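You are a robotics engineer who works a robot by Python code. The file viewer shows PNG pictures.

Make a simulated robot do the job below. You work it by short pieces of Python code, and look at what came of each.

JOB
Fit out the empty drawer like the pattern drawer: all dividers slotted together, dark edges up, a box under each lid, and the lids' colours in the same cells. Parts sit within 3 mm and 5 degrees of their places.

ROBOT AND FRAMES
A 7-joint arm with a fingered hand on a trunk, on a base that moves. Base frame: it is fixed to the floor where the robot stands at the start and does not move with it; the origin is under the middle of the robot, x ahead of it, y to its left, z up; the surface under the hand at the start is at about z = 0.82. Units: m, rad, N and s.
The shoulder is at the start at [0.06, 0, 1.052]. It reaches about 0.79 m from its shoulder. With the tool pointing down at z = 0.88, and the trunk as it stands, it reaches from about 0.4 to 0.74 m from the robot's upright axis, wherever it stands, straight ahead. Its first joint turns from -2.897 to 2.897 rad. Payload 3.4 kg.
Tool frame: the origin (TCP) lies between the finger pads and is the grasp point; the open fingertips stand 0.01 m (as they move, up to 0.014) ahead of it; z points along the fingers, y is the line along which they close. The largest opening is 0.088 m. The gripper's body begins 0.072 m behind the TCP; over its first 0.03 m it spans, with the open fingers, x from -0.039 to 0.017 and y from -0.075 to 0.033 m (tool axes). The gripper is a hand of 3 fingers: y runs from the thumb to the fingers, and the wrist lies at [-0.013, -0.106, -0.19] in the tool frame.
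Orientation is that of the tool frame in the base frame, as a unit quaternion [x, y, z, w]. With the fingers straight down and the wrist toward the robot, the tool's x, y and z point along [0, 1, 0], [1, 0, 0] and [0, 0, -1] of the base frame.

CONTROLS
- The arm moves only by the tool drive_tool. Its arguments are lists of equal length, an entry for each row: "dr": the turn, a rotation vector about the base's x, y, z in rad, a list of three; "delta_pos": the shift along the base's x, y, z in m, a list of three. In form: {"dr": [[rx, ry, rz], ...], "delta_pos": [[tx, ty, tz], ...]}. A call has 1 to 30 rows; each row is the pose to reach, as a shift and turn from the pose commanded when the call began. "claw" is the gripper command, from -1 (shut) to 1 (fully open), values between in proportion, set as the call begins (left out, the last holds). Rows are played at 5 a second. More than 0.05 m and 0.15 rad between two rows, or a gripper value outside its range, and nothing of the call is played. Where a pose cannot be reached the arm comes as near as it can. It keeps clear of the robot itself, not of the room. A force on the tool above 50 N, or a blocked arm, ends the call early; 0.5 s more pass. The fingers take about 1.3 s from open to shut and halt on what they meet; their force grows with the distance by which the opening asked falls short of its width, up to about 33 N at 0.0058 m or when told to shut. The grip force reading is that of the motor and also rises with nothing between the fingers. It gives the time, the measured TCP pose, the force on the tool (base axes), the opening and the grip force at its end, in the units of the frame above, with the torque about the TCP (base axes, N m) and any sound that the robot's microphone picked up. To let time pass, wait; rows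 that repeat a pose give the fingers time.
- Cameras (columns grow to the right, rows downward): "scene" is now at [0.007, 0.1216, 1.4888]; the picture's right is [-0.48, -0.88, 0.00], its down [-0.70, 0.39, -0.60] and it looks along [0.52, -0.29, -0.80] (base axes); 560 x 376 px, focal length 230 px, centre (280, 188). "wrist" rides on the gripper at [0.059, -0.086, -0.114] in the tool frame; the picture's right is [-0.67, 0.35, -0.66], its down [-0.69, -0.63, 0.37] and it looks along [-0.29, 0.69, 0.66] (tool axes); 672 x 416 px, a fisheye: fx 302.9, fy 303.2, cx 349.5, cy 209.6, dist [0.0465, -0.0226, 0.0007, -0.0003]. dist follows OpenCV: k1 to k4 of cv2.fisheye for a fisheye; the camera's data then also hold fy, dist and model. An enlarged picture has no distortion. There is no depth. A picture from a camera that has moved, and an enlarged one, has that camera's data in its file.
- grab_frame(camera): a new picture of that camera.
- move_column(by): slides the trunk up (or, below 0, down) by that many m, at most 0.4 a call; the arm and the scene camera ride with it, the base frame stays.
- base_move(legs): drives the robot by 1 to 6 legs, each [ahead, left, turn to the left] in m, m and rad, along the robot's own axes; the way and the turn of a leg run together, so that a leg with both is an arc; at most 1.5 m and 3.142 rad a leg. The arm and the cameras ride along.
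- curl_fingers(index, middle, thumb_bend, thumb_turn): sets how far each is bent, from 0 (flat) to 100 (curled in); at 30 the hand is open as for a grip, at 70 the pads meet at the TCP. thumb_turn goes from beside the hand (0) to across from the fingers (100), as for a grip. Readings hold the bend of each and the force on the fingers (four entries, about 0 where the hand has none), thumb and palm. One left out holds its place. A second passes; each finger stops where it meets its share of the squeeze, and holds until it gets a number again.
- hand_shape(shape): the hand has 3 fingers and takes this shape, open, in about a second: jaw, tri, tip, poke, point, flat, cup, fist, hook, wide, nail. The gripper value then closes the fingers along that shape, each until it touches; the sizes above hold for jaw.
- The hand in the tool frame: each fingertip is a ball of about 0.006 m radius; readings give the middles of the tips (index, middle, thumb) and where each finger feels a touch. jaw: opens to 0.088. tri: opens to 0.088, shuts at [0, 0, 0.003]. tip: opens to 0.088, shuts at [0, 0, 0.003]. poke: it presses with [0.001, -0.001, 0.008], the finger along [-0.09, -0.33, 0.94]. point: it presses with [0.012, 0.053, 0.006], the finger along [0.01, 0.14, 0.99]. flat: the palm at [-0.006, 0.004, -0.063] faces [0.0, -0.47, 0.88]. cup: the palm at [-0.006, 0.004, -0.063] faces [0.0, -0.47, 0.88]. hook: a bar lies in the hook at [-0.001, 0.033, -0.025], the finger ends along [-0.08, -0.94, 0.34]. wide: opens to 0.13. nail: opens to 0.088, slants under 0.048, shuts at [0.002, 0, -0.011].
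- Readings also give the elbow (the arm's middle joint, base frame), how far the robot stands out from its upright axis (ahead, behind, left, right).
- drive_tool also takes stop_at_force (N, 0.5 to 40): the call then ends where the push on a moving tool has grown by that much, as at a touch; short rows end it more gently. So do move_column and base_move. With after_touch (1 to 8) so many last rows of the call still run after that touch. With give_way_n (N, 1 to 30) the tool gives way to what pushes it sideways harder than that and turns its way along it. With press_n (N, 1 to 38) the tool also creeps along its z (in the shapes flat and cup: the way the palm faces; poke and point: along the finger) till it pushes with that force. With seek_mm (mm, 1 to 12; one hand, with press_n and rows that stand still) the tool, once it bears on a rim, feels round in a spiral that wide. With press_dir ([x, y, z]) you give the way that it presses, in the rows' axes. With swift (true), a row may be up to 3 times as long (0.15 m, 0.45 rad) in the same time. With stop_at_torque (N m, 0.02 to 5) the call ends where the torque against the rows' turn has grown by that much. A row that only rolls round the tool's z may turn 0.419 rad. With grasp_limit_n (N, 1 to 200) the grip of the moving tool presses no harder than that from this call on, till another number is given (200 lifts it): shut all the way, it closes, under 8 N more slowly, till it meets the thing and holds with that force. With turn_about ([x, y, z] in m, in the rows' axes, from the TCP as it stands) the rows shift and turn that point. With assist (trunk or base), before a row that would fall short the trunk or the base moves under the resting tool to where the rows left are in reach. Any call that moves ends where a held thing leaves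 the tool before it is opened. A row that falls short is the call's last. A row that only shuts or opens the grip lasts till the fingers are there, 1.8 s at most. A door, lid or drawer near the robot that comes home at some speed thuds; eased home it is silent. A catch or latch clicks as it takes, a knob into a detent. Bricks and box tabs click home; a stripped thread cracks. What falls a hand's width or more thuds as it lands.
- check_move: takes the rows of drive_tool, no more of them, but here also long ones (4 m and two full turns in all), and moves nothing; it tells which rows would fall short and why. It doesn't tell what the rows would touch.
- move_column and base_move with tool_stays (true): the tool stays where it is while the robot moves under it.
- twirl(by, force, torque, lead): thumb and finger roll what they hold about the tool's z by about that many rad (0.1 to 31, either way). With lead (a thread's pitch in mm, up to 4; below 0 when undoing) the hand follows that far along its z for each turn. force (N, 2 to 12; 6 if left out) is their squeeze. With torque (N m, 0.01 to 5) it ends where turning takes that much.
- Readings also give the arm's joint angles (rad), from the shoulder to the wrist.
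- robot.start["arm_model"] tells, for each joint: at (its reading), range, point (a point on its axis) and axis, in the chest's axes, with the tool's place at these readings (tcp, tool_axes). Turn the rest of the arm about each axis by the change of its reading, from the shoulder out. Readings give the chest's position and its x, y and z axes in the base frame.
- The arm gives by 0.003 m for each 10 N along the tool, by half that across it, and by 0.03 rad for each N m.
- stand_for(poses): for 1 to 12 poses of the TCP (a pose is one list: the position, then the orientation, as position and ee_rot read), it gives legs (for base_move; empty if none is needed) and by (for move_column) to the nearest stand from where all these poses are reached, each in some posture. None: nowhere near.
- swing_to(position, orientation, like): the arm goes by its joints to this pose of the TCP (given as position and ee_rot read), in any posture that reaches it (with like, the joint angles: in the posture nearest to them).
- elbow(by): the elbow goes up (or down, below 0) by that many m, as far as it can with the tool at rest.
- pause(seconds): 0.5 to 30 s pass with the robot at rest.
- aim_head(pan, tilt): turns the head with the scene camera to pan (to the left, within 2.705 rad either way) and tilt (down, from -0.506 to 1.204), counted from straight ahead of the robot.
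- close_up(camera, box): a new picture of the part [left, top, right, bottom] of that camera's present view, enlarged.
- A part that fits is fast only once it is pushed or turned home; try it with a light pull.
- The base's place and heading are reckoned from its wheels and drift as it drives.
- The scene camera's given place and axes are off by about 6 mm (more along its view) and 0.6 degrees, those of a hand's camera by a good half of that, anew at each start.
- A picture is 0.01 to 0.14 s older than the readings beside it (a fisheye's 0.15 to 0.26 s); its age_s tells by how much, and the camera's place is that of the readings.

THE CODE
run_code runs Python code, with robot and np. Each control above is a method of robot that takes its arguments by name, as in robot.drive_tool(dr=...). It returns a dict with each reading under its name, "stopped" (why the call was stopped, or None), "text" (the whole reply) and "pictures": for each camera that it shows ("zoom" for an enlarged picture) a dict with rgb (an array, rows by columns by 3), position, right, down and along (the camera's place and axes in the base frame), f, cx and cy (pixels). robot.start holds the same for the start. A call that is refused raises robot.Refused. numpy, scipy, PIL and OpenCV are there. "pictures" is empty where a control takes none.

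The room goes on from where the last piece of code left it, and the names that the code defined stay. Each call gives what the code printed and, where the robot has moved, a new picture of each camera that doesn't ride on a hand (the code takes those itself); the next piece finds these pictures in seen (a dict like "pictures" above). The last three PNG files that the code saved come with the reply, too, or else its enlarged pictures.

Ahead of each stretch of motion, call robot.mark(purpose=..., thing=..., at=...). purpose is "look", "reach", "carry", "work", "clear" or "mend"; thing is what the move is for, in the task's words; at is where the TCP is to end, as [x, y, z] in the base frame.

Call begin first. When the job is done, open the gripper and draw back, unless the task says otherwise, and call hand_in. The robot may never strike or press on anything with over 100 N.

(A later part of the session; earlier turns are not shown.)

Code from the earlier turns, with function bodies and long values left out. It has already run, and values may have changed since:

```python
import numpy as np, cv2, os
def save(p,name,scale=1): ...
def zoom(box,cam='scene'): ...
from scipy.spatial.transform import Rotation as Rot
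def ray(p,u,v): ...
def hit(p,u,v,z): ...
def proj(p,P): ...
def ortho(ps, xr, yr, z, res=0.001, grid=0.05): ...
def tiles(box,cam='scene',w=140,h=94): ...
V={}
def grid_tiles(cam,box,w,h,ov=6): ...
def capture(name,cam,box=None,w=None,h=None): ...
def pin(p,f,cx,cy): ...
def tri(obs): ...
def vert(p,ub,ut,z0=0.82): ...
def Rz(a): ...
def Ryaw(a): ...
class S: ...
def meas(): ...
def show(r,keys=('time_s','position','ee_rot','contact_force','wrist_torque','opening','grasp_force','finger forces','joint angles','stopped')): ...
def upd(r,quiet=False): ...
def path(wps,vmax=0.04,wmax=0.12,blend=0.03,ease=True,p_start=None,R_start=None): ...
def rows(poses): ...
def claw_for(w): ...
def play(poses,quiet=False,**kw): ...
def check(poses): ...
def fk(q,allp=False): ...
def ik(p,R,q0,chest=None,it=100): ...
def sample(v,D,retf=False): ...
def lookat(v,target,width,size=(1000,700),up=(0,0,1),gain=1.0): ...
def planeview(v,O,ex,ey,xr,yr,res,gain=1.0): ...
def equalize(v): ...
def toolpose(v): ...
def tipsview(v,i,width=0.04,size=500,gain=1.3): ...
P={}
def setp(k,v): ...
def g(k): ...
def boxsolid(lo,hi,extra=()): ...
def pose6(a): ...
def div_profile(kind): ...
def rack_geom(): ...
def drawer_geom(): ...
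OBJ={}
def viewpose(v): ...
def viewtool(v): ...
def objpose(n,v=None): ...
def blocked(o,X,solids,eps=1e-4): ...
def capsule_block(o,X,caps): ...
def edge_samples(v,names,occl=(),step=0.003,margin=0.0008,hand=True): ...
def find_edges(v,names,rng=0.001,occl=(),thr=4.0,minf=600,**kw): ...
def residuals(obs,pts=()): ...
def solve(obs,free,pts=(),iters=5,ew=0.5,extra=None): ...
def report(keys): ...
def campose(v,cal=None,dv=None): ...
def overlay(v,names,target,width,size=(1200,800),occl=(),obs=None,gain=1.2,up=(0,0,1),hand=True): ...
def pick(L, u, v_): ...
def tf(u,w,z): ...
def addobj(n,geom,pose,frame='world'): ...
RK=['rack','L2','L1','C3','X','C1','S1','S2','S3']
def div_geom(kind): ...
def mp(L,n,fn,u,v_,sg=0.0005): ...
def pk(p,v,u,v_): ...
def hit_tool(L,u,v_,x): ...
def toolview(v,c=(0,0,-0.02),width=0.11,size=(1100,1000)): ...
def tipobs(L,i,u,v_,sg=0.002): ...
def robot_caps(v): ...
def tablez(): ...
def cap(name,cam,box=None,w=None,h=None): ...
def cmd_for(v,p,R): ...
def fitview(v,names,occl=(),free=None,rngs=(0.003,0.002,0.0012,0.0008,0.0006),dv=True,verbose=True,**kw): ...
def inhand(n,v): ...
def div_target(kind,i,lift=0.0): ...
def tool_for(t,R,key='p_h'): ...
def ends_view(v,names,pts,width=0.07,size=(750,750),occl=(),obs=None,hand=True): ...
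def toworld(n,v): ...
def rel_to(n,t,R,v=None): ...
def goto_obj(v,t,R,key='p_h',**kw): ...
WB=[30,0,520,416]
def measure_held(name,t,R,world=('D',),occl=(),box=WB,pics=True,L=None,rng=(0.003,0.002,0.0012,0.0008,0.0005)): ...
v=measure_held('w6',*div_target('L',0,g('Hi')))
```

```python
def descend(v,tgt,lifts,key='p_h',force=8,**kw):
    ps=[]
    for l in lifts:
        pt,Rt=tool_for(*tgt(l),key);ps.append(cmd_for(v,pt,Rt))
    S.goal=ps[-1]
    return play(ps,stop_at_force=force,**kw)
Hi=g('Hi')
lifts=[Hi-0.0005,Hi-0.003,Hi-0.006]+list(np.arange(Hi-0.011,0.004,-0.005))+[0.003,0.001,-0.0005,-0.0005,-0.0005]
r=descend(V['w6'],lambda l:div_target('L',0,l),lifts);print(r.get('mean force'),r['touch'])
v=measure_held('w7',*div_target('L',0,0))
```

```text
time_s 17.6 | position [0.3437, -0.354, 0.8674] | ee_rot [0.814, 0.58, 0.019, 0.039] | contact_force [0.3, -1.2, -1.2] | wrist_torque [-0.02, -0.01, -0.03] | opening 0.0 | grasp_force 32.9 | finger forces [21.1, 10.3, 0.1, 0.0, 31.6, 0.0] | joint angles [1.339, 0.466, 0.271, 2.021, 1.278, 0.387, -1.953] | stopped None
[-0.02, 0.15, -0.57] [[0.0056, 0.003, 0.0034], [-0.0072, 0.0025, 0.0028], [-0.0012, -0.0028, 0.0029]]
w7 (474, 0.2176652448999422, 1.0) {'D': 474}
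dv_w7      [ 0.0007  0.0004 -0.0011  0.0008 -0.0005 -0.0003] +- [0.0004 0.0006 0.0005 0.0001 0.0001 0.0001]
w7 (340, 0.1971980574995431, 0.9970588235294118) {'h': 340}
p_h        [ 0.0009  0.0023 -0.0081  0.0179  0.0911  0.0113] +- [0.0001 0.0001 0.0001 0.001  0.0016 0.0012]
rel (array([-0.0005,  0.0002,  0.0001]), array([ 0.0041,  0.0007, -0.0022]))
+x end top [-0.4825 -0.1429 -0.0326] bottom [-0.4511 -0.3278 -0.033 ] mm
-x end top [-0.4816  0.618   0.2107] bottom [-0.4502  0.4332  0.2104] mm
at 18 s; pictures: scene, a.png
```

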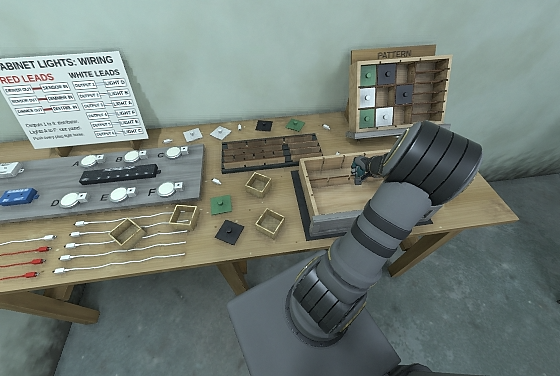

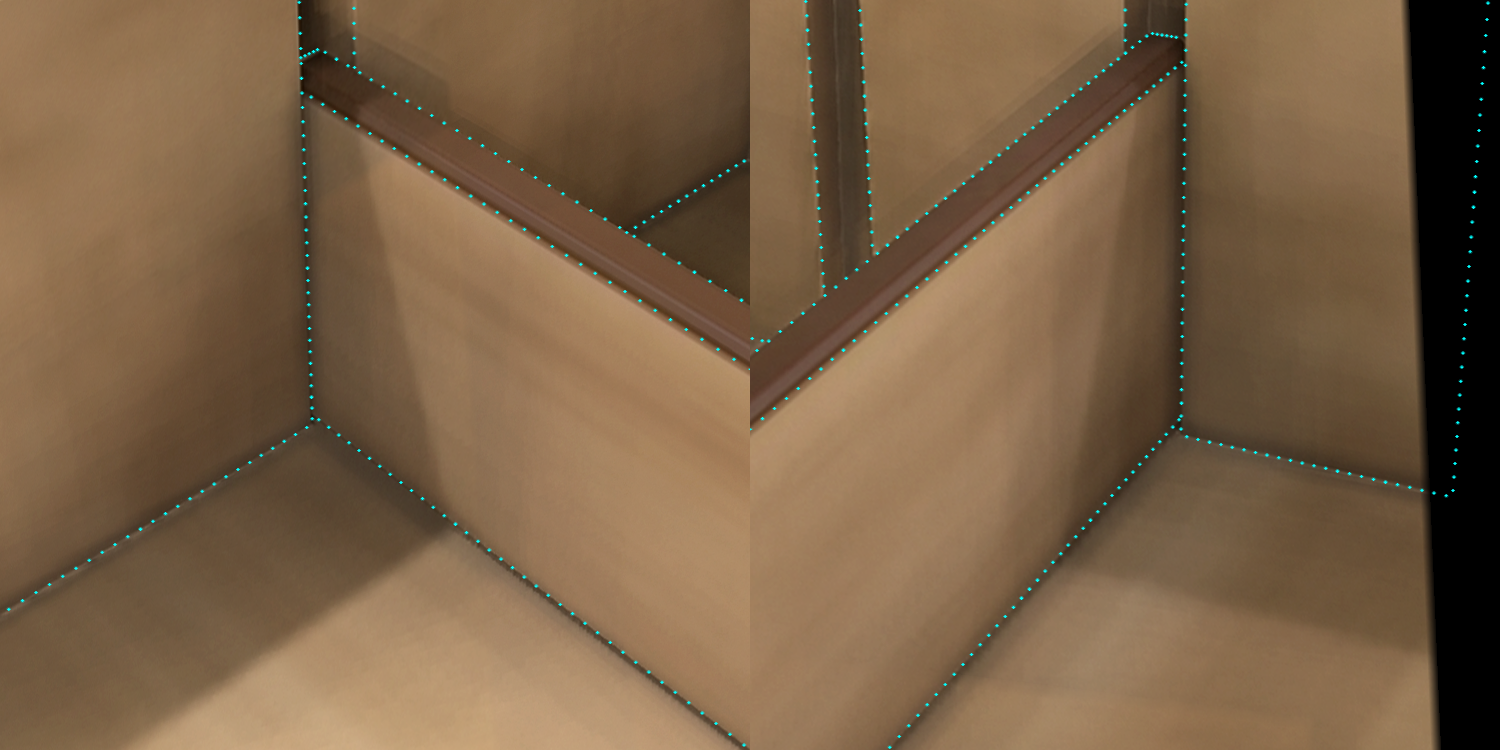

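```python
for n in('w6','w7'):
    addobj('h'+n,lambda:div_geom('L'),V[n]['p_h'],'tool')
fr={'p_hw6':[0.002]*3+[0.01,0.05,0.02],'p_hw7':[0.002]*3+[0.01,0.05,0.02],'dv_w6':[0.003]*6,'dv_w7':[0.003]*6}
for k in('LL','Ls1','gx1','Li','Di','tw','Hi','t','sw','gw','gd','sd','H','pitchy'): fr[k]=0.0005
setp('pitch',0.076)
ob=sum([find_edges(V[n],['D','h'+n],0.0005,step=0.002) for n in('w6','w7')],[])
print(solve(ob,fr));report(fr)
print(rel_to('hw7',*div_target('L',0,0),V['w7']))
t,R=objpose('D');save(overlay(V['w7'],['D','hw7'],t+R@[-0.11,0.06,0.025],0.16,(1500,1000),up=(0,0,1)),'a.png')
```

```text
(2248, 0.14916421753775952, 0.998220640569395)
p_hw6      [ 0.0012  0.0024 -0.008   0.0194  0.0892  0.012 ] +- [0.0003 0.0001 0.0001 0.0008 0.0041 0.001 ]
p_hw7      [ 0.001   0.0023 -0.0081  0.018   0.0905  0.0112] +- [0.0003 0.0001 0.0001 0.0008 0.0042 0.001 ]
dv_w6      [-0.0004  0.0006  0.0006  0.0019 -0.0005  0.0011] +- [0.0005 0.0007 0.0003 0.0002 0.0001 0.0001]
dv_w7      [ 0.0009  0.0003 -0.0009  0.0007 -0.0007 -0.0002] +- [0.0005 0.0006 0.0005 0.0001 0.0002 0.0001]
LL         [0.3446] +- [0.0003]
Ls1        [0.0764] +- [0.0002]
gx1        [0.0731] +- [0.0001]
Li         [0.3381] +- [0.0002]
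Di         [0.222] +- [0.0001]
tw         [0.012] +- [0.0001]
Hi         [0.0656] +- [0.0001]
t          [0.0061] +- [0.]
sw         [0.0066] +- [0.0001]
gw         [0.0067] +- [0.]
gd         [0.0069] +- [0.0001]
sd         [0.0229] +- [0.0001]
H          [0.0451] +- [0.0002]
pitchy     [0.076] +- [0.0001]
(array([-0.0005,  0.0002,  0.0002]), array([ 0.0035,  0.0009, -0.0023]))
at 18 s; pictures: a.png
```

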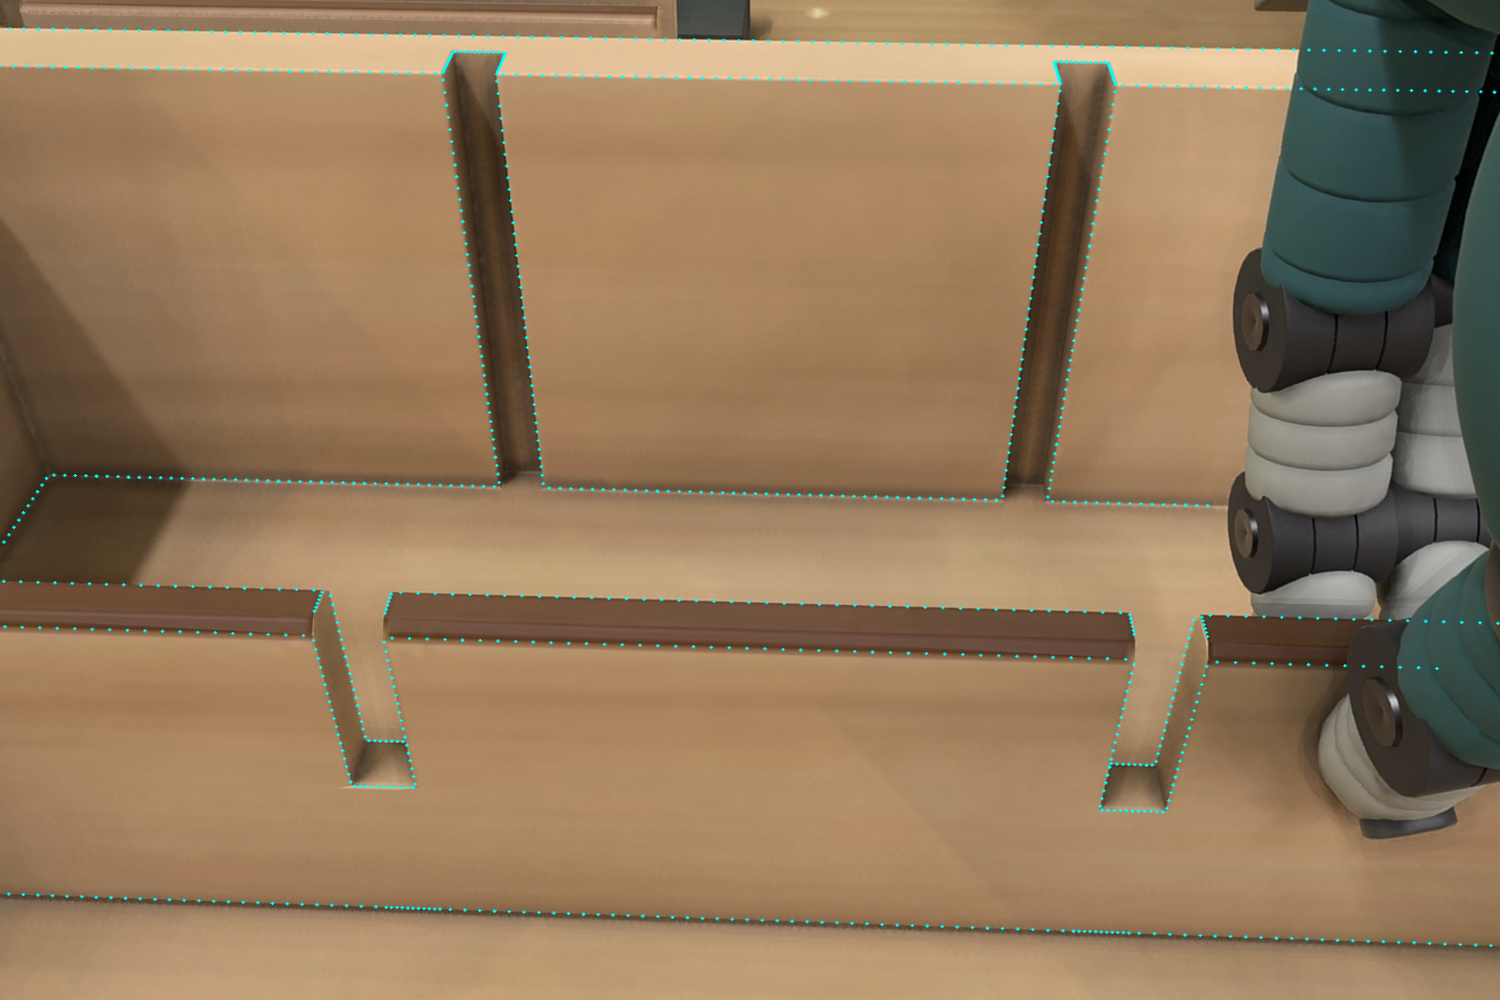

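```python
def nudge(dD,dyaw=0.0,hold=2,**kw):
    """small shift given in the drawer's axes (x left, y away, z down)"""
    R=objpose('D')[1];p=S.p+R@np.array(dD);Rn=Rz(-dyaw)@S.R
    return play([(p,Rn)]*(1+hold),**kw)
r=nudge([0.0005,-0.0002,0.0006],0.002);print(r.get('mean force'))
v=measure_held('w8',*div_target('L',0,0),pics=False,rng=(0.001,0.0005))
```

```text
time_s 18.3 | position [0.3431, -0.3535, 0.8676] | ee_rot [0.814, 0.58, 0.019, 0.039] | contact_force [-0.4, 0.2, 0.2] | wrist_torque [0.04, -0.01, -0.01] | opening 0.0 | grasp_force 32.4 | finger forces [21.3, 10.6, 0.0, 0.0, 31.6, 0.0] | joint angles [1.339, 0.464, 0.272, 2.023, 1.283, 0.386, -1.957] | stopped None
[-0.09, -0.5, 0.27]
w8 (477, 0.18694029051152578, 0.9979035639412998) {'D': 477}
dv_w8      [-0.0001  0.0015  0.0013 -0.0005 -0.0002 -0.0003] +- [0.0004 0.0006 0.0005 0.0001 0.0001 0.0001]
w8 (344, 0.12901712891049055, 0.997093023255814) {'h': 344}
p_h        [ 0.0009  0.0023 -0.0082  0.018   0.0889  0.0114] +- [0.0001 0.0001 0.0001 0.001  0.0016 0.0012]
rel (array([0.    , 0.    , 0.0002]), array([ 0.0016,  0.0005, -0.0018]))
+x end top [ 0.0281 -0.2689  0.119 ] bottom [ 0.0528 -0.3395  0.119 ] mm
-x end top [0.0287 0.3553 0.3084] bottom [0.0534 0.2847 0.3083] mm
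at 18 s; pictures: scene, 229_zoom.png, 230_zoom.png, 231_zoom.png
```

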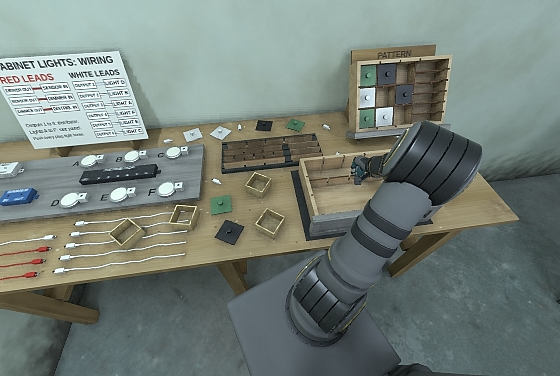

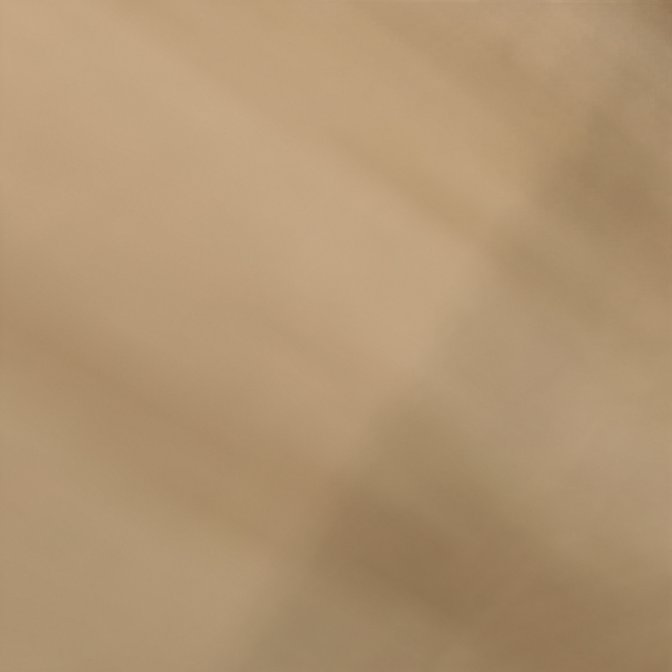

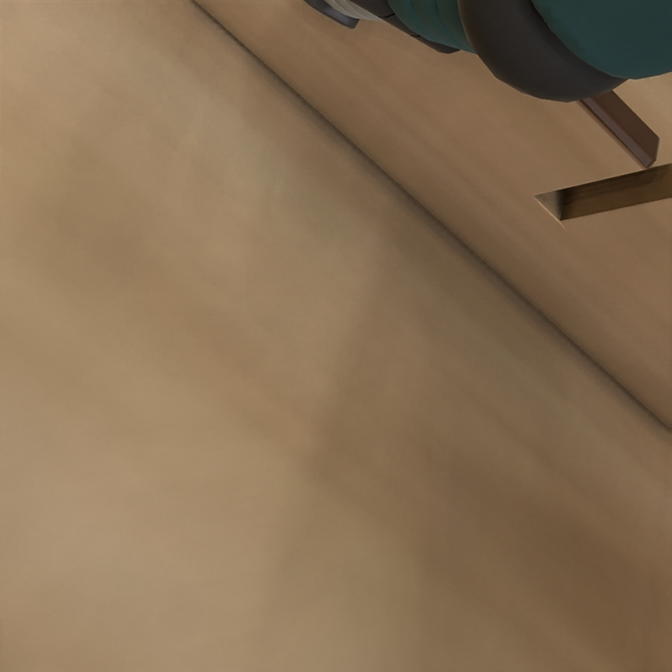

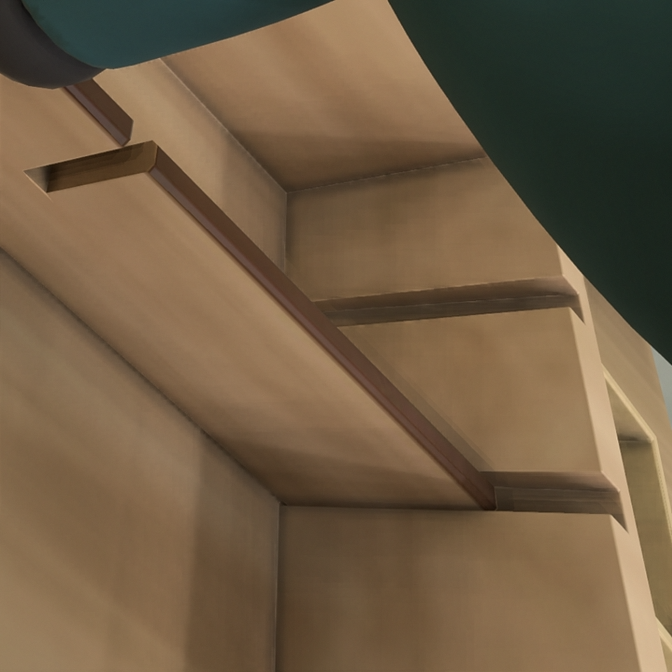

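```python
def tiny():
    save(np.zeros((8,8,3),np.uint8),'z.png')
def rel2D(n,v=None):
    t,R=objpose('D');a,A_=objpose(n,v);M=R.T@A_;yaw=np.arctan2(M[1,0],M[0,0]);rv=Rot.from_matrix(Rz(-yaw)@M).as_rotvec()
    return np.r_[R.T@(a-t),yaw,rv[0],rv[1]]
addobj('La',lambda:div_geom('L'),rel2D('h',V['w8']),'D');print(P['p_La'])
robot.mark(purpose='clear',thing='first long divider',at=[float(x) for x in S.p+[0,0,0.06]])
r=play([(S.p,S.R)]*2,claw=claw_for(0.016))
v=cap('w9','wrist',WB)
ob=fitview(v,['D','La'],free={'p_La':[0.001]*3+[0.005,0.01,0.002]},rngs=(0.0015,0.0008,0.0005))
print(1000*np.array(rel_to('La',*div_target('L',0,0))))
for n in('w1','w2','w3','w6','w7','w8','w9'):
    o,R=viewtool(V[n]);cp,cR=V[n]['cmd'];print(n,cp,o-cp,Rot.from_matrix(R@cR.T).as_rotvec())
tiny()
```

```text
[-0.1689  0.038   0.0207 -0.0018  0.0016  0.0005]
time_s 19.7 | position [0.3431, -0.3533, 0.8675] | ee_rot [0.813, 0.581, 0.019, 0.039] | contact_force [-0.2, 1.0, 0.4] | wrist_torque [-0.01, 0.02, 0.01] | opening 0.0164 | grasp_force 0.0 | finger forces [0.1, 0.1, 0.0, 0.1, 0.1, 0.0] | joint angles [1.339, 0.464, 0.272, 2.023, 1.283, 0.386, -1.957] | stopped None
w9 (811, 0.15333780841676825, 0.998766954377312) {'D': 471, 'La': 340}
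p_La       [-0.1687  0.038   0.0206 -0.0013  0.0037  0.0007] +- [0.0001 0.0001 0.0001 0.001  0.0017 0.001 ]
dv_w9      [ 0.      0.0015  0.0014 -0.0006 -0.0001 -0.0004] +- [0.0004 0.0006 0.0005 0.0001 0.0001 0.0001]
[[ 0.1962  0.05    0.2061]
 [ 3.6512  0.7226 -1.2639]]
w1 [ 0.695 -0.193  0.935] [0.0018 0.0011 0.    ] [0.0007 0.0018 0.0013]
w2 [ 0.6908 -0.193   0.8608] [ 0.0022 -0.0002  0.0008] [0.0009 0.0029 0.0037]
w3 [ 0.3443 -0.3539  0.9474] [ 0.0019 -0.0006  0.0007] [0.0019 0.0018 0.0039]
w6 [ 0.3423 -0.3525  0.9346] [ 0.0024 -0.0005 -0.0003] [-0.0017 -0.0042  0.0005]
w7 [ 0.3428 -0.353   0.8679] [ 0.0026 -0.0008 -0.    ] [ 0.0011 -0.0021  0.0017]
w8 [ 0.3428 -0.3525  0.8673] [ 0.0026 -0.0008  0.0005] [ 0.0004 -0.0023  0.0032]
w9 [ 0.3428 -0.3525  0.8673] [ 0.0026 -0.0006  0.0003] [ 0.001  -0.0023  0.0039]
at 20 s; pictures: scene, z.png
```

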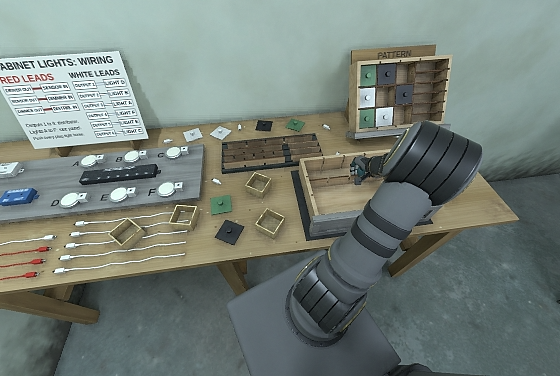

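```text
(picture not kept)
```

```python
OFF=np.array([0.0023,-0.0004,0.0006]);OFFR=Rot.from_rotvec([0.0008,0.0005,0.0035]).as_matrix()
def cmd0(p,R): return np.array(p)-OFF,OFFR.T@R
def grasp_pose(n,dx=0.0,depth=0.008):
    t,_=objpose(n);R=Ryaw(P['p_'+n][3]);return t+R@[dx,0,depth],R
def fetch(n,thing,dx=0.0,zc=0.935,depth=0.008,claw=None,via=()):
    pg,Rg=grasp_pose(n,dx,depth);pc,Rc_=cmd0(pg,Rg)
    up=S.p.copy();up[2]=zc-0.005
    ps=path([(up,S.R)]+list(via)+[(np.r_[pc[:2],zc-0.01],Rc_),(pc+[0,0,0.02],Rc_)],vmax=0.035,blend=0.025)
    ps=ps[:-1]+[(pc+[0,0,z],Rc_) for z in(0.02,0.01,0.003,0)]
    print(len(ps),check(ps)[:200])
    robot.mark(purpose='reach',thing=thing,at=[float(x) for x in pg])
    r=play(ps) if claw is None else play(ps,claw=claw)
    if r['stopped'] or max(r['finger forces'])>1: print('touched');return r
    r=play([(S.p,S.R)],claw=-1);print(r.get('touch'),r['fingertips']);return r
r=fetch('L1','second long divider')
v=cap('w10','wrist',WB);save(v['full'],'a.png',1.3)
RK.remove('L1');ob=fitview(v,RK,occl=['L1'])
addobj('h',lambda:div_geom('L'),inhand('L1',v),'tool');print(P['p_h'])
ob=fitview(v,['h'],occl=RK,free={'p_h':[0.002]*3+[0.01,0.03,0.01]},dv=False)
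```

```text
18 every row is in reach
fingertips at the last pose, as now bent (base frame): [[0.675, -0.181, 0.858], [0.67, -0.194, 0.858], [0.646, -0.175, 0.859]]
time_s 24.2 | position [0.6611, -0.179, 0.8608] | ee_rot [0.82, 0.572, -0.001, -0.001] | contact_force [0.0, -0.2, 0.1] | wrist_torque [0.01, 0.0, 0.0] | opening 0.0164 | grasp_force 0.1 | finger forces [0.0, 0.0, 0.0, 0.0, 0.0, 0.0] | joint angles [0.131, 0.986, -0.304, 1.114, 0.405, 0.442, -0.178] | stopped None
time_s 25.4 | position [0.6605, -0.1812, 0.8602] | ee_rot [0.82, 0.572, -0.001, -0.001] | contact_force [0.4, -0.2, 0.0] | wrist_torque [-0.02, 0.03, -0.06] | opening 0.0011 | grasp_force 33.4 | finger forces [15.5, 7.9, 0.1, 0.1, 23.1, 0.1] | joint angles [0.133, 0.986, -0.302, 1.115, 0.405, 0.44, -0.18] | stopped None
[[0.0084, 0.0021, 0.0031], [-0.0088, 0.0013, 0.0021], [0.0006, -0.0037, 0.0021]] [[0.0078, 0.0049, 0.0029], [-0.0094, 0.0049, 0.0031], [0.001, -0.008, 0.0019]]
w10 (759, 0.7313259636098997, 0.8260869565217391) {'rack': 112, 'C3': 204, 'X': 281, 'C1': 80, 'S2': 2, 'S3': 80}
dv_w10     [ 0.     -0.0031  0.0022  0.0005  0.0008  0.0023] +- [0.0005 0.0006 0.0003 0.0001 0.0001 0.0001]
[-0.0006  0.0002 -0.0087 -0.0016  0.0002  0.0005]
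w10 (289, 0.22491393585523617, 0.9930795847750865) {'h': 289}
p_h        [-0.0007 -0.0011 -0.0086 -0.0012 -0.0298  0.0009] +- [0.     0.0001 0.0001 0.0005 0.0041 0.0008]
at 25 s; pictures: scene, a.png
```

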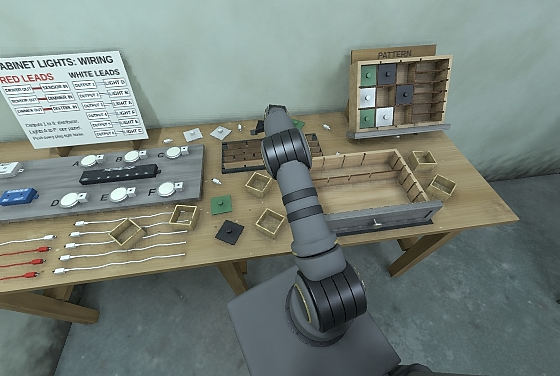

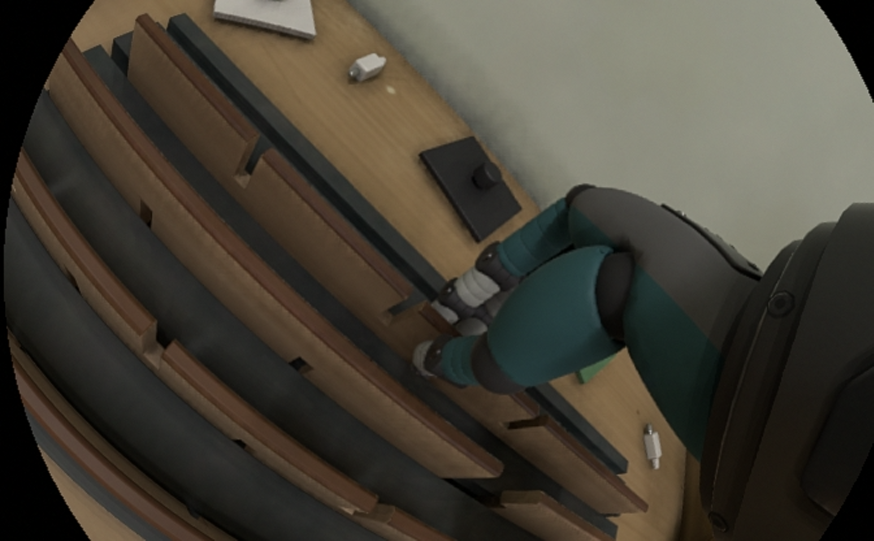

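```python
v=V['w10'];old={n:P['p_'+n].copy() for n in RK}
ob=fitview(v,RK,occl=['h'],free={'p_'+n:[0.001,0.001,0.0003,0.003,0.02,0.0005] for n in RK[1:]},rngs=(0.002,0.0012,0.0008,0.0005))
for n in RK: print(n,1000*(P['p_'+n]-old[n]))
save(overlay(v,RK+['h'],tf(0.65,0.08,0.85),0.36,(1500,900),up=tf(1,0,0),gain=1.5),'a.png')
```

```text
w10 (752, 0.18944067975447032, 0.9933510638297872) {'rack': 113, 'C3': 204, 'X': 274, 'C1': 82, 'S2': 2, 'S3': 77}
p_C3       [ 0.654  -0.1014  0.8688 -0.3504 -0.0008  0.0002] +- [0.0002 0.0002 0.0002 0.0008 0.0047 0.0005]
p_X        [ 0.6221 -0.0897  0.8685 -0.3507  0.0001  0.0002] +- [0.0002 0.0003 0.0002 0.0008 0.0032 0.0005]
p_C1       [ 0.5902 -0.0779  0.869  -0.3509 -0.002  -0.0003] +- [0.0002 0.0003 0.0003 0.0018 0.0038 0.0005]
p_S1       [ 0.5215 -0.2656  0.8691 -0.3491 -0.0084  0.    ] +- [0.001  0.001  0.0003 0.003  0.02   0.0005]
p_S2       [ 0.5534 -0.2773  0.8689 -0.3511  0.0008  0.    ] +- [0.0005 0.001  0.0003 0.003  0.0189 0.0005]
p_S3       [ 0.5854 -0.2889  0.8689 -0.3499 -0.0002  0.0002] +- [0.0002 0.0005 0.0003 0.0019 0.0076 0.0005]
dv_w10     [-0.     -0.0032  0.0023  0.0004  0.001   0.0024] +- [0.001  0.0018 0.0008 0.0003 0.0004 0.0002]
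rack [0. 0. 0. 0. 0. 0.]
C3 [ 0.034   0.0406  0.0208  0.3154  1.4565 -0.0482]
X [-0.8768  0.3117  0.4617 -0.323  -4.4458 -0.0394]
C1 [-0.0213  0.1209 -0.0347  0.3108  1.8326  0.0024]
S1 [0. 0. 0. 0. 0. 0.]
S2 [-0.3012  0.0532  0.      0.1601  2.1248 -0.0002]
S3 [-0.0636  0.2414  0.0074 -0.7414 -3.4926  0.0107]
at 25 s; pictures: a.png
```

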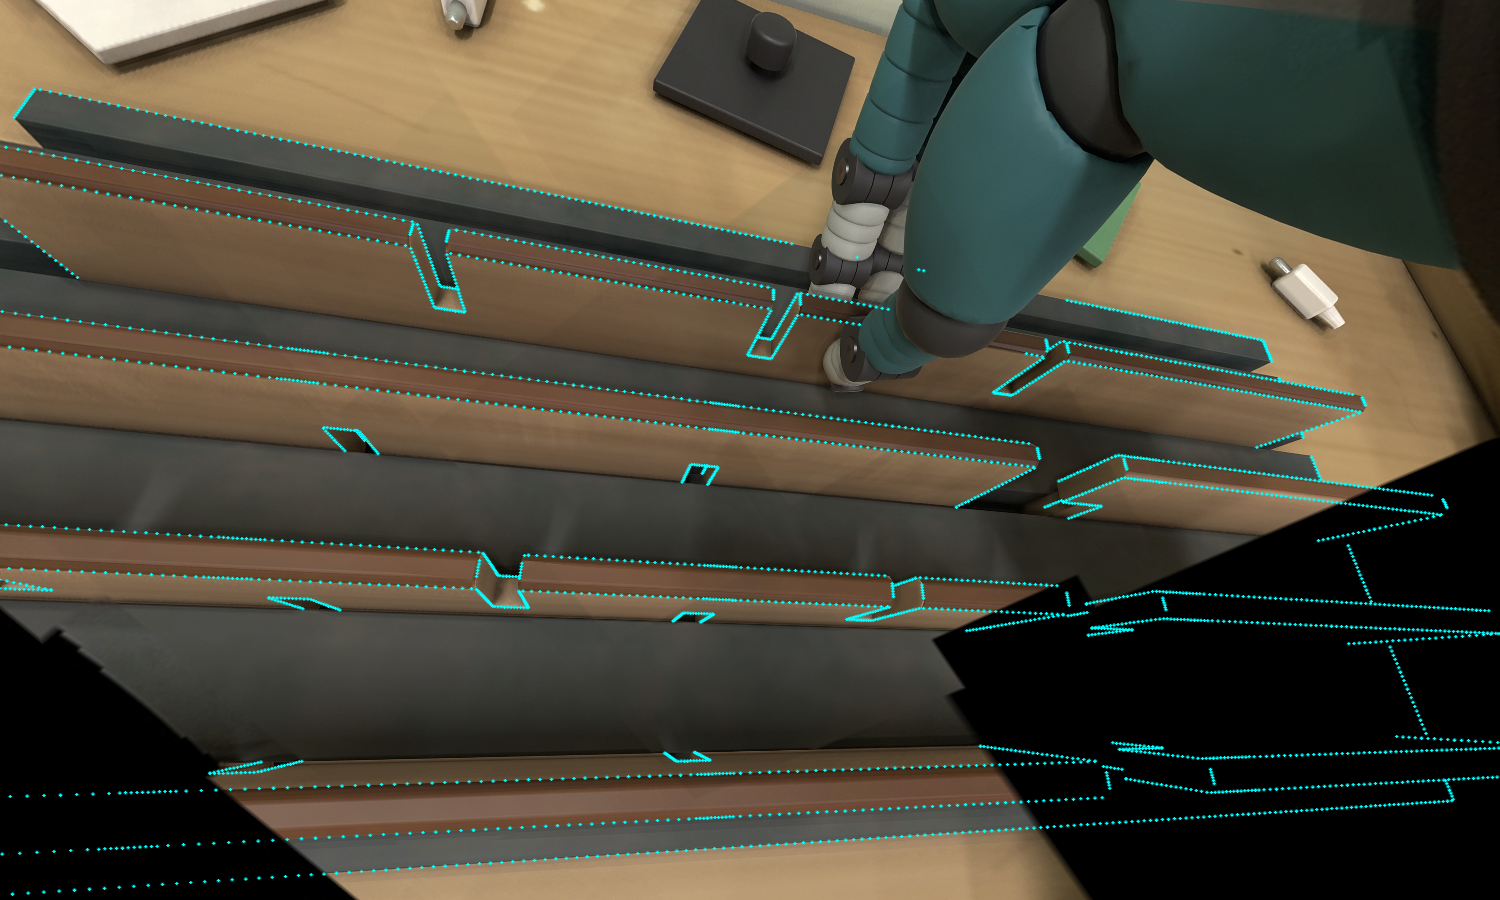

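```python
setp('p_h',[-0.0005,0.0018,-0.0086,0.008,0.07,0.006])
pseat=tool_for(*div_target('L',1))[0]
robot.mark(purpose='carry',thing='second long divider',at=[float(x) for x in pseat])
pc,Rc_=cmd0(*tool_for(*div_target('L',1,g('Hi')+0.007)))
ps=path([(S.p+[0,0,0.07],S.R),(S.p+[-0.02,0,0.1],S.R),(tf(0.54,-0.04,0.965),Rc_),(pc+[0.02,0,0.016],Rc_),(pc,Rc_)],vmax=0.03,blend=0.02)
ps+=[ps[-1]];print(len(ps),check(ps)[:100])
r=play(ps);print(r['touch'],r['fingertips'])
v=measure_held('w11',*div_target('L',1,g('Hi')),world=('D','La'),rng=(0.005,0.003,0.002,0.0012,0.0008,0.0005))
```

```text
20 every row is in reach
fingertips at the last pose, as now bent (base frame): [[0.282, -0.32, 0.938],
time_s 30.4 | position [0.2736, -0.3261, 0.9408] | ee_rot [0.818, 0.574, 0.016, 0.03] | contact_force [0.9, -0.9, -0.7] | wrist_torque [-0.01, 0.01, -0.04] | opening 0.0001 | grasp_force 33.2 | finger forces [19.6, 11.2, 0.0, 0.1, 30.8, 0.0] | joint angles [1.004, 0.103, -0.25, 2.211, 1.094, 0.639, -1.756] | stopped None
[[0.0046, 0.0033, 0.0026], [-0.01, 0.002, 0.0027], [0.0, -0.0029, 0.0017]] [[0.0053, 0.0049, 0.0029], [-0.0101, 0.0051, 0.0029], [-0.0004, -0.0054, 0.0022]]
w11 (724, 0.18003844441610398, 0.9986187845303868) {'D': 681, 'La': 43}
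dv_w11     [-0.0002 -0.0007 -0.0006  0.0014 -0.0016  0.0004] +- [0.0004 0.0004 0.0003 0.0001 0.0001 0.0001]
w11 (375, 0.1820895378798326, 0.9946666666666667) {'h': 375}
p_h        [-0.0011  0.0021 -0.0097  0.0314  0.078  -0.0089] +- [0.0001 0.0001 0.0001 0.0006 0.0016 0.0008]
rel (array([-0.0009,  0.0001, -0.008 ]), array([ 0.0088, -0.0136,  0.0268]))
+x end top [-0.9589  4.7539 -5.6821] bottom [-1.5673  4.3501 -5.688 ] mm
-x end top [ -0.8028  -4.4759 -10.4091] bottom [ -1.4112  -4.8797 -10.415 ] mm
at 30 s; pictures: scene, a.png
```

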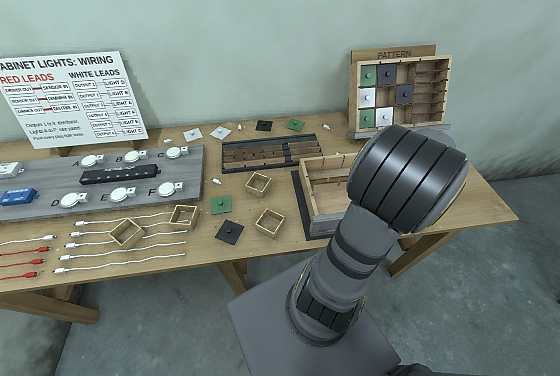

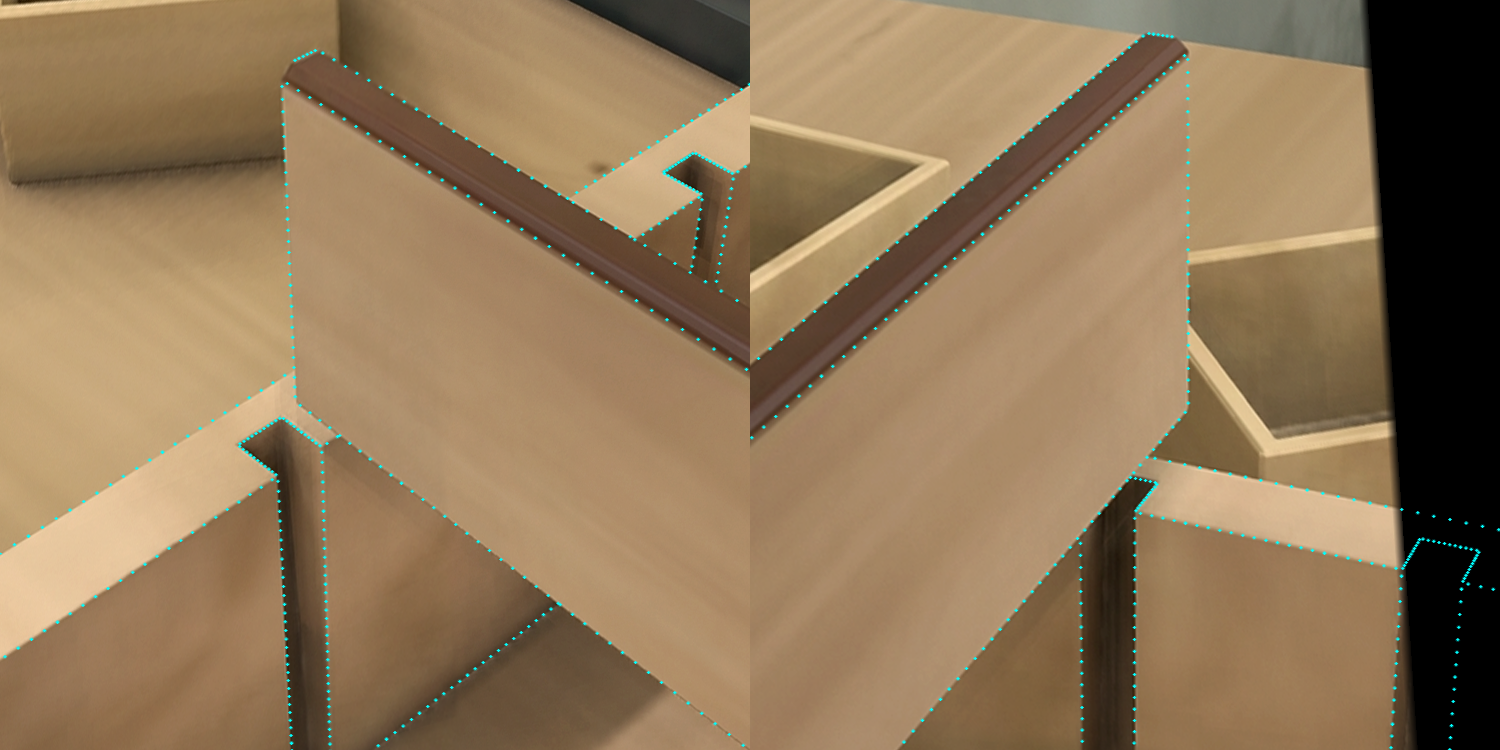

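```python
def goto_obj(v,t,R,key='p_h',hold=2,**kw):
    pt,Rt=tool_for(t,R,key);pc,Rc_=cmd_for(v,pt,Rt)
    ps=path([(pc,Rc_)],vmax=kw.pop('vmax',0.008),wmax=kw.pop('wmax',0.04))
    return play(ps+[ps[-1]]*hold,**kw)
def tL(l):
    t,R=div_target('L',1,l);return t+R@[0.0000,0,0],R
def end_errs(v,t,R):
    a,A_=objpose('h',v);pr=OBJ['h']['geom']()[0];x0=pr[0][1][3];x1=-pr[-1][1][0]
    return np.array([R.T@(a+A_@[x,0,g('H')]-t)-[x,0,g('H')] for x in(x0,x1)])
r=goto_obj(V['w11'],*tL(Hi+0.0015))
v=measure_held('w12',*tL(Hi),world=('D','La'),pics=False)
if np.abs(end_errs(v,*tL(Hi))[:,:2]).max()<0.0015:
    lifts=[Hi+0.0005,Hi-0.002,Hi-0.006]+list(np.arange(Hi-0.011,0.004,-0.005))+[0.003,0.001,0.0002,0.0002,0.0002]
    r=descend(v,tL,lifts);print(r.get('mean force'),r['touch'])
    v=measure_held('w13',*tL(0),world=('D','La'))
```

```text
time_s 31.4 | position [0.2742, -0.3234, 0.9346] | ee_rot [0.81, 0.585, 0.027, 0.031] | contact_force [-0.1, -1.1, -0.3] | wrist_torque [-0.02, 0.01, -0.03] | opening 0.0001 | grasp_force 33.0 | finger forces [19.6, 11.2, 0.0, 0.1, 30.8, 0.1] | joint angles [1.018, 0.136, -0.25, 2.206, 1.143, 0.672, -1.826] | stopped None
w12 (783, 0.17535576837548478, 0.9974457215836526) {'D': 690, 'La': 93}
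dv_w12     [-0.0074  0.0051 -0.0008  0.0013  0.001  -0.0007] +- [0.0004 0.0004 0.0003 0.0001 0.0001 0.0001]
w12 (379, 0.17860364797054556, 0.9973614775725593) {'h': 379}
p_h        [-0.0011  0.0021 -0.0097  0.0318  0.0787 -0.0085] +- [0.0001 0.0001 0.0001 0.0006 0.0016 0.0007]
rel (array([-0.    ,  0.0004, -0.0008]), array([-0.0013, -0.0056,  0.0003]))
+x end top [-0.0422  0.4974  0.1538] bottom [-0.2952  0.5544  0.1531] mm
-x end top [-0.0367  0.3875 -1.7783] bottom [-0.2898  0.4445 -1.779 ] mm
time_s 35.3 | position [0.2733, -0.3239, 0.8686] | ee_rot [0.81, 0.585, 0.027, 0.031] | contact_force [0.1, -0.2, 0.6] | wrist_torque [-0.01, 0.01, -0.01] | opening 0.0001 | grasp_force 32.8 | finger forces [20.2, 11.5, 0.1, 0.0, 31.1, 0.0] | joint angles [1.063, 0.325, -0.209, 2.234, 1.449, 0.635, -2.178] | stopped None
[0.31, -0.15, -0.36] [[0.005, 0.0031, 0.0028], [-0.0102, 0.0027, 0.0029], [-0.0017, -0.0025, 0.0017]]
w13 (790, 0.26641265919514195, 0.9974683544303797) {'D': 522, 'La': 268}
dv_w13     [-0.0008  0.0002  0.0007  0.0017  0.0004  0.0004] +- [0.0003 0.0003 0.0003 0.0001 0.0001 0.0001]
w13 (358, 0.11307617395236855, 1.0) {'h': 358}
p_h        [-0.0013  0.0022 -0.0098  0.0308  0.0871 -0.0045] +- [0.0001 0.0001 0.0001 0.0009 0.0016 0.0011]
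rel (array([-0.0003, -0.0001, -0.0011]), array([ 0.0048,  0.0069, -0.0004]))
+x end top [-0.3479 -0.2032 -2.3332] bottom [-0.0366 -0.4191 -2.3348] mm
-x end top [-0.3397 -0.0803  0.0445] bottom [-0.0284 -0.2962  0.0429] mm
at 35 s; pictures: scene, a.png
```

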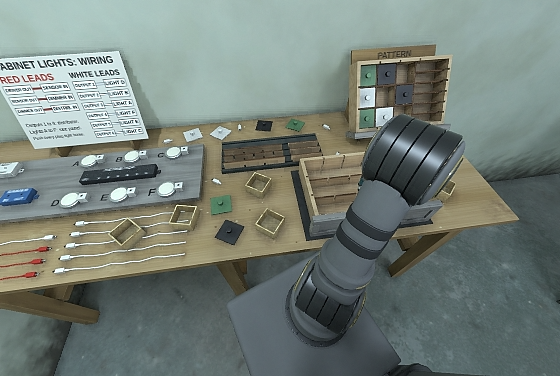

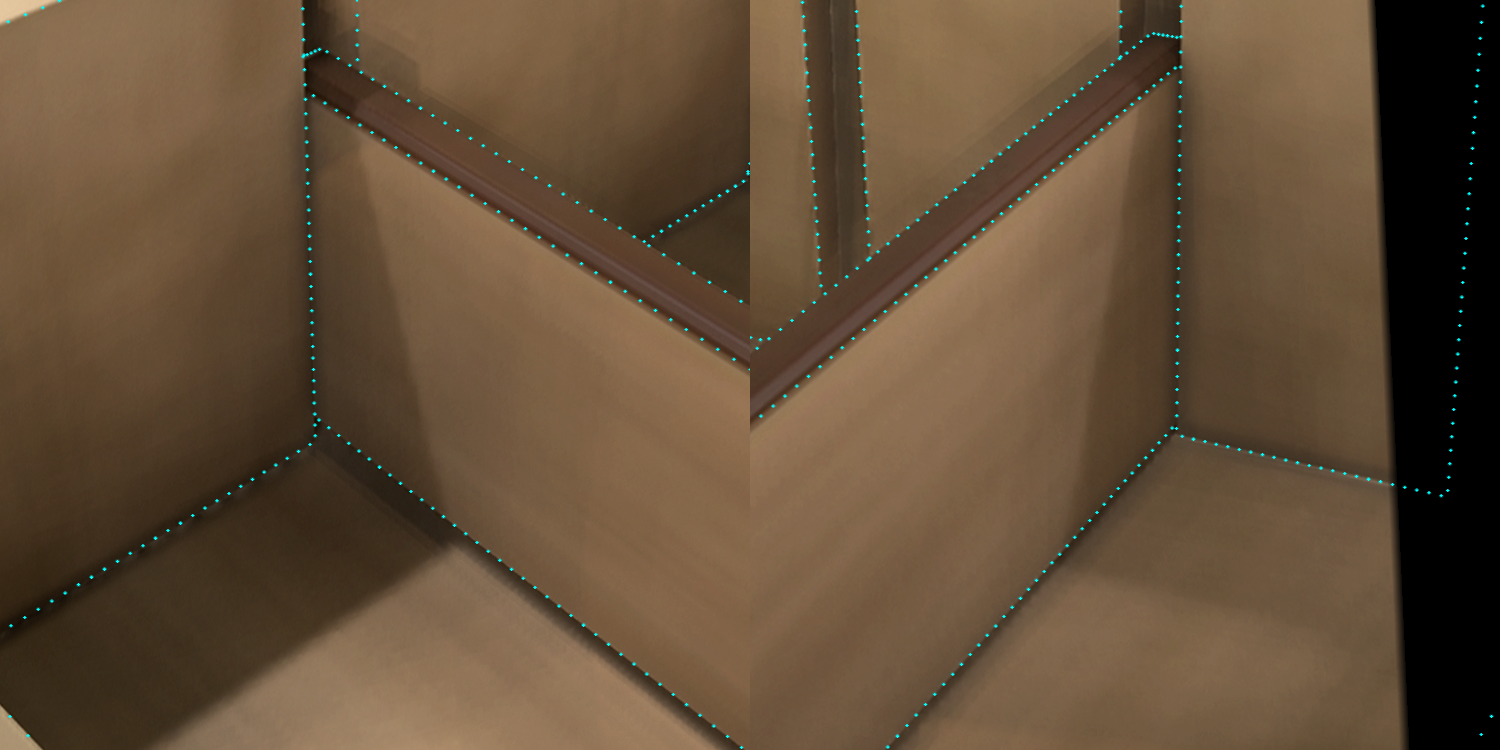

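```python
r=nudge([0.0002,0.0002,0.0016]);print(r.get('mean force'))
v=measure_held('w14',*tL(0),world=('D','La'),pics=False,rng=(0.0015,0.0008,0.0005))
e=end_errs(v,*tL(0))
addobj('Lb',lambda:div_geom('L'),rel2D('h',v),'D')
if np.abs(e[:,0]).max()<0.00022 and np.abs(e[:,2]).max()<0.001:
    robot.mark(purpose='clear',thing='second long divider',at=[float(x) for x in S.p+[0,0,0.06]])
    r=play([(S.p,S.R)]*2,claw=claw_for(0.016))
    v=cap('w15','wrist',WB)
    ob=fitview(v,['D','La','Lb'],free={'p_La':[0.001]*3+[0.005,0.01,0.002],'p_Lb':[0.001]*3+[0.005,0.01,0.002]},rngs=(0.0015,0.0008,0.0005))
    print(1000*np.array(rel_to('La',*div_target('L',0,0))),1000*np.array(rel_to('Lb',*div_target('L',1,0))))
tiny()
```

```text
time_s 36.0 | position [0.273, -0.3246, 0.866] | ee_rot [0.81, 0.585, 0.027, 0.031] | contact_force [-1.4, -0.8, 2.5] | wrist_torque [0.0, 0.01, -0.02] | opening 0.0001 | grasp_force 33.3 | finger forces [20.1, 11.6, 0.0, 0.0, 31.8, 0.0] | joint angles [1.063, 0.33, -0.208, 2.234, 1.457, 0.634, -2.187] | stopped None
[-0.38, 0.23, 1.6]
w14 (768, 0.2740751864030748, 0.9973958333333334) {'D': 500, 'La': 268}
dv_w14     [-0.0016  0.0007 -0.0015 -0.0005 -0.0004 -0.0003] +- [0.0003 0.0003 0.0003 0.0001 0.0001 0.0001]
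w14 (354, 0.12343239259237127, 1.0) {'h': 354}
p_h        [-0.0012  0.0022 -0.0099  0.0291  0.0899 -0.0114] +- [0.0001 0.0001 0.0001 0.0009 0.0016 0.0012]
rel (array([0.0002, 0.0004, 0.0002]), array([ 0.0072,  0.0002, -0.0008]))
+x end top [0.224  0.2299 0.2119] bottom [ 0.232  -0.0955  0.2107] mm
-x end top [0.2241 0.4988 0.2749] bottom [0.2321 0.1734 0.2737] mm
at 36 s; pictures: scene, z.png
```

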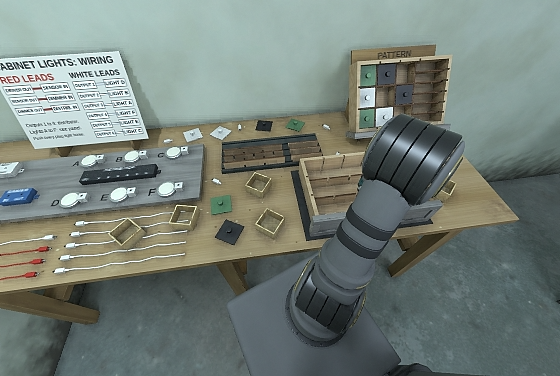

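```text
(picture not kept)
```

```python
r=nudge([-0.00025,-0.0001,-0.0003],hold=0)
robot.mark(purpose='clear',thing='second long divider',at=[float(x) for x in S.p+[0,0,0.06]])
r=play([(S.p,S.R)]*2,claw=claw_for(0.016))
v=cap('w15','wrist',WB)
ob=fitview(v,['D','La','Lb'],free={'p_La':[0.001]*3+[0.005,0.01,0.002],'p_Lb':[0.001]*3+[0.005,0.01,0.002]},rngs=(0.0015,0.0008,0.0005))
print(1000*np.array(rel_to('La',*div_target('L',0,0))),1000*np.array(rel_to('Lb',*div_target('L',1,0))))
t,R=objpose('D');save(overlay(v,['D','La','Lb'],t+R@[-0.11,0.02,0.025],0.18,(1500,1000),up=(0,0,1)),'a.png')
```

```text
time_s 36.7 | position [0.2727, -0.3246, 0.866] | ee_rot [0.81, 0.585, 0.027, 0.031] | contact_force [0.9, 0.2, 0.1] | wrist_torque [-0.01, -0.01, -0.03] | opening 0.0001 | grasp_force 33.4 | finger forces [20.2, 11.6, 0.0, 0.0, 31.5, 0.0] | joint angles [1.063, 0.33, -0.208, 2.236, 1.456, 0.635, -2.185] | stopped None
time_s 38.1 | position [0.273, -0.325, 0.8658] | ee_rot [0.81, 0.585, 0.026, 0.031] | contact_force [0.1, 1.2, -0.4] | wrist_torque [0.0, 0.01, -0.02] | opening 0.0172 | grasp_force 0.1 | finger forces [0.0, 0.0, 0.0, 0.0, 0.0, 0.0] | joint angles [1.063, 0.332, -0.208, 2.232, 1.456, 0.634, -2.185] | stopped None
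w15 (1109, 0.19006992271619286, 0.9972948602344455) {'D': 490, 'La': 263, 'Lb': 356}
p_La       [-0.1687  0.0381  0.0208 -0.0008  0.0236  0.0005] +- [0.0001 0.0002 0.0001 0.0018 0.003  0.0011]
p_Lb       [-0.1688 -0.0378  0.0207 -0.0008  0.0035  0.0002] +- [0.0001 0.0001 0.0001 0.0009 0.0016 0.001 ]
dv_w15     [-0.0017  0.0006 -0.0014 -0.0006 -0.0003 -0.0005] +- [0.0003 0.0004 0.0003 0.0001 0.0001 0.0001]
[[ 0.2164  0.1338  0.3132]
 [23.5963  0.5106 -0.848 ]] [[ 0.1447  0.1624  0.2383]
 [ 3.5054  0.1879 -0.8396]]
at 38 s; pictures: scene, a.png
```

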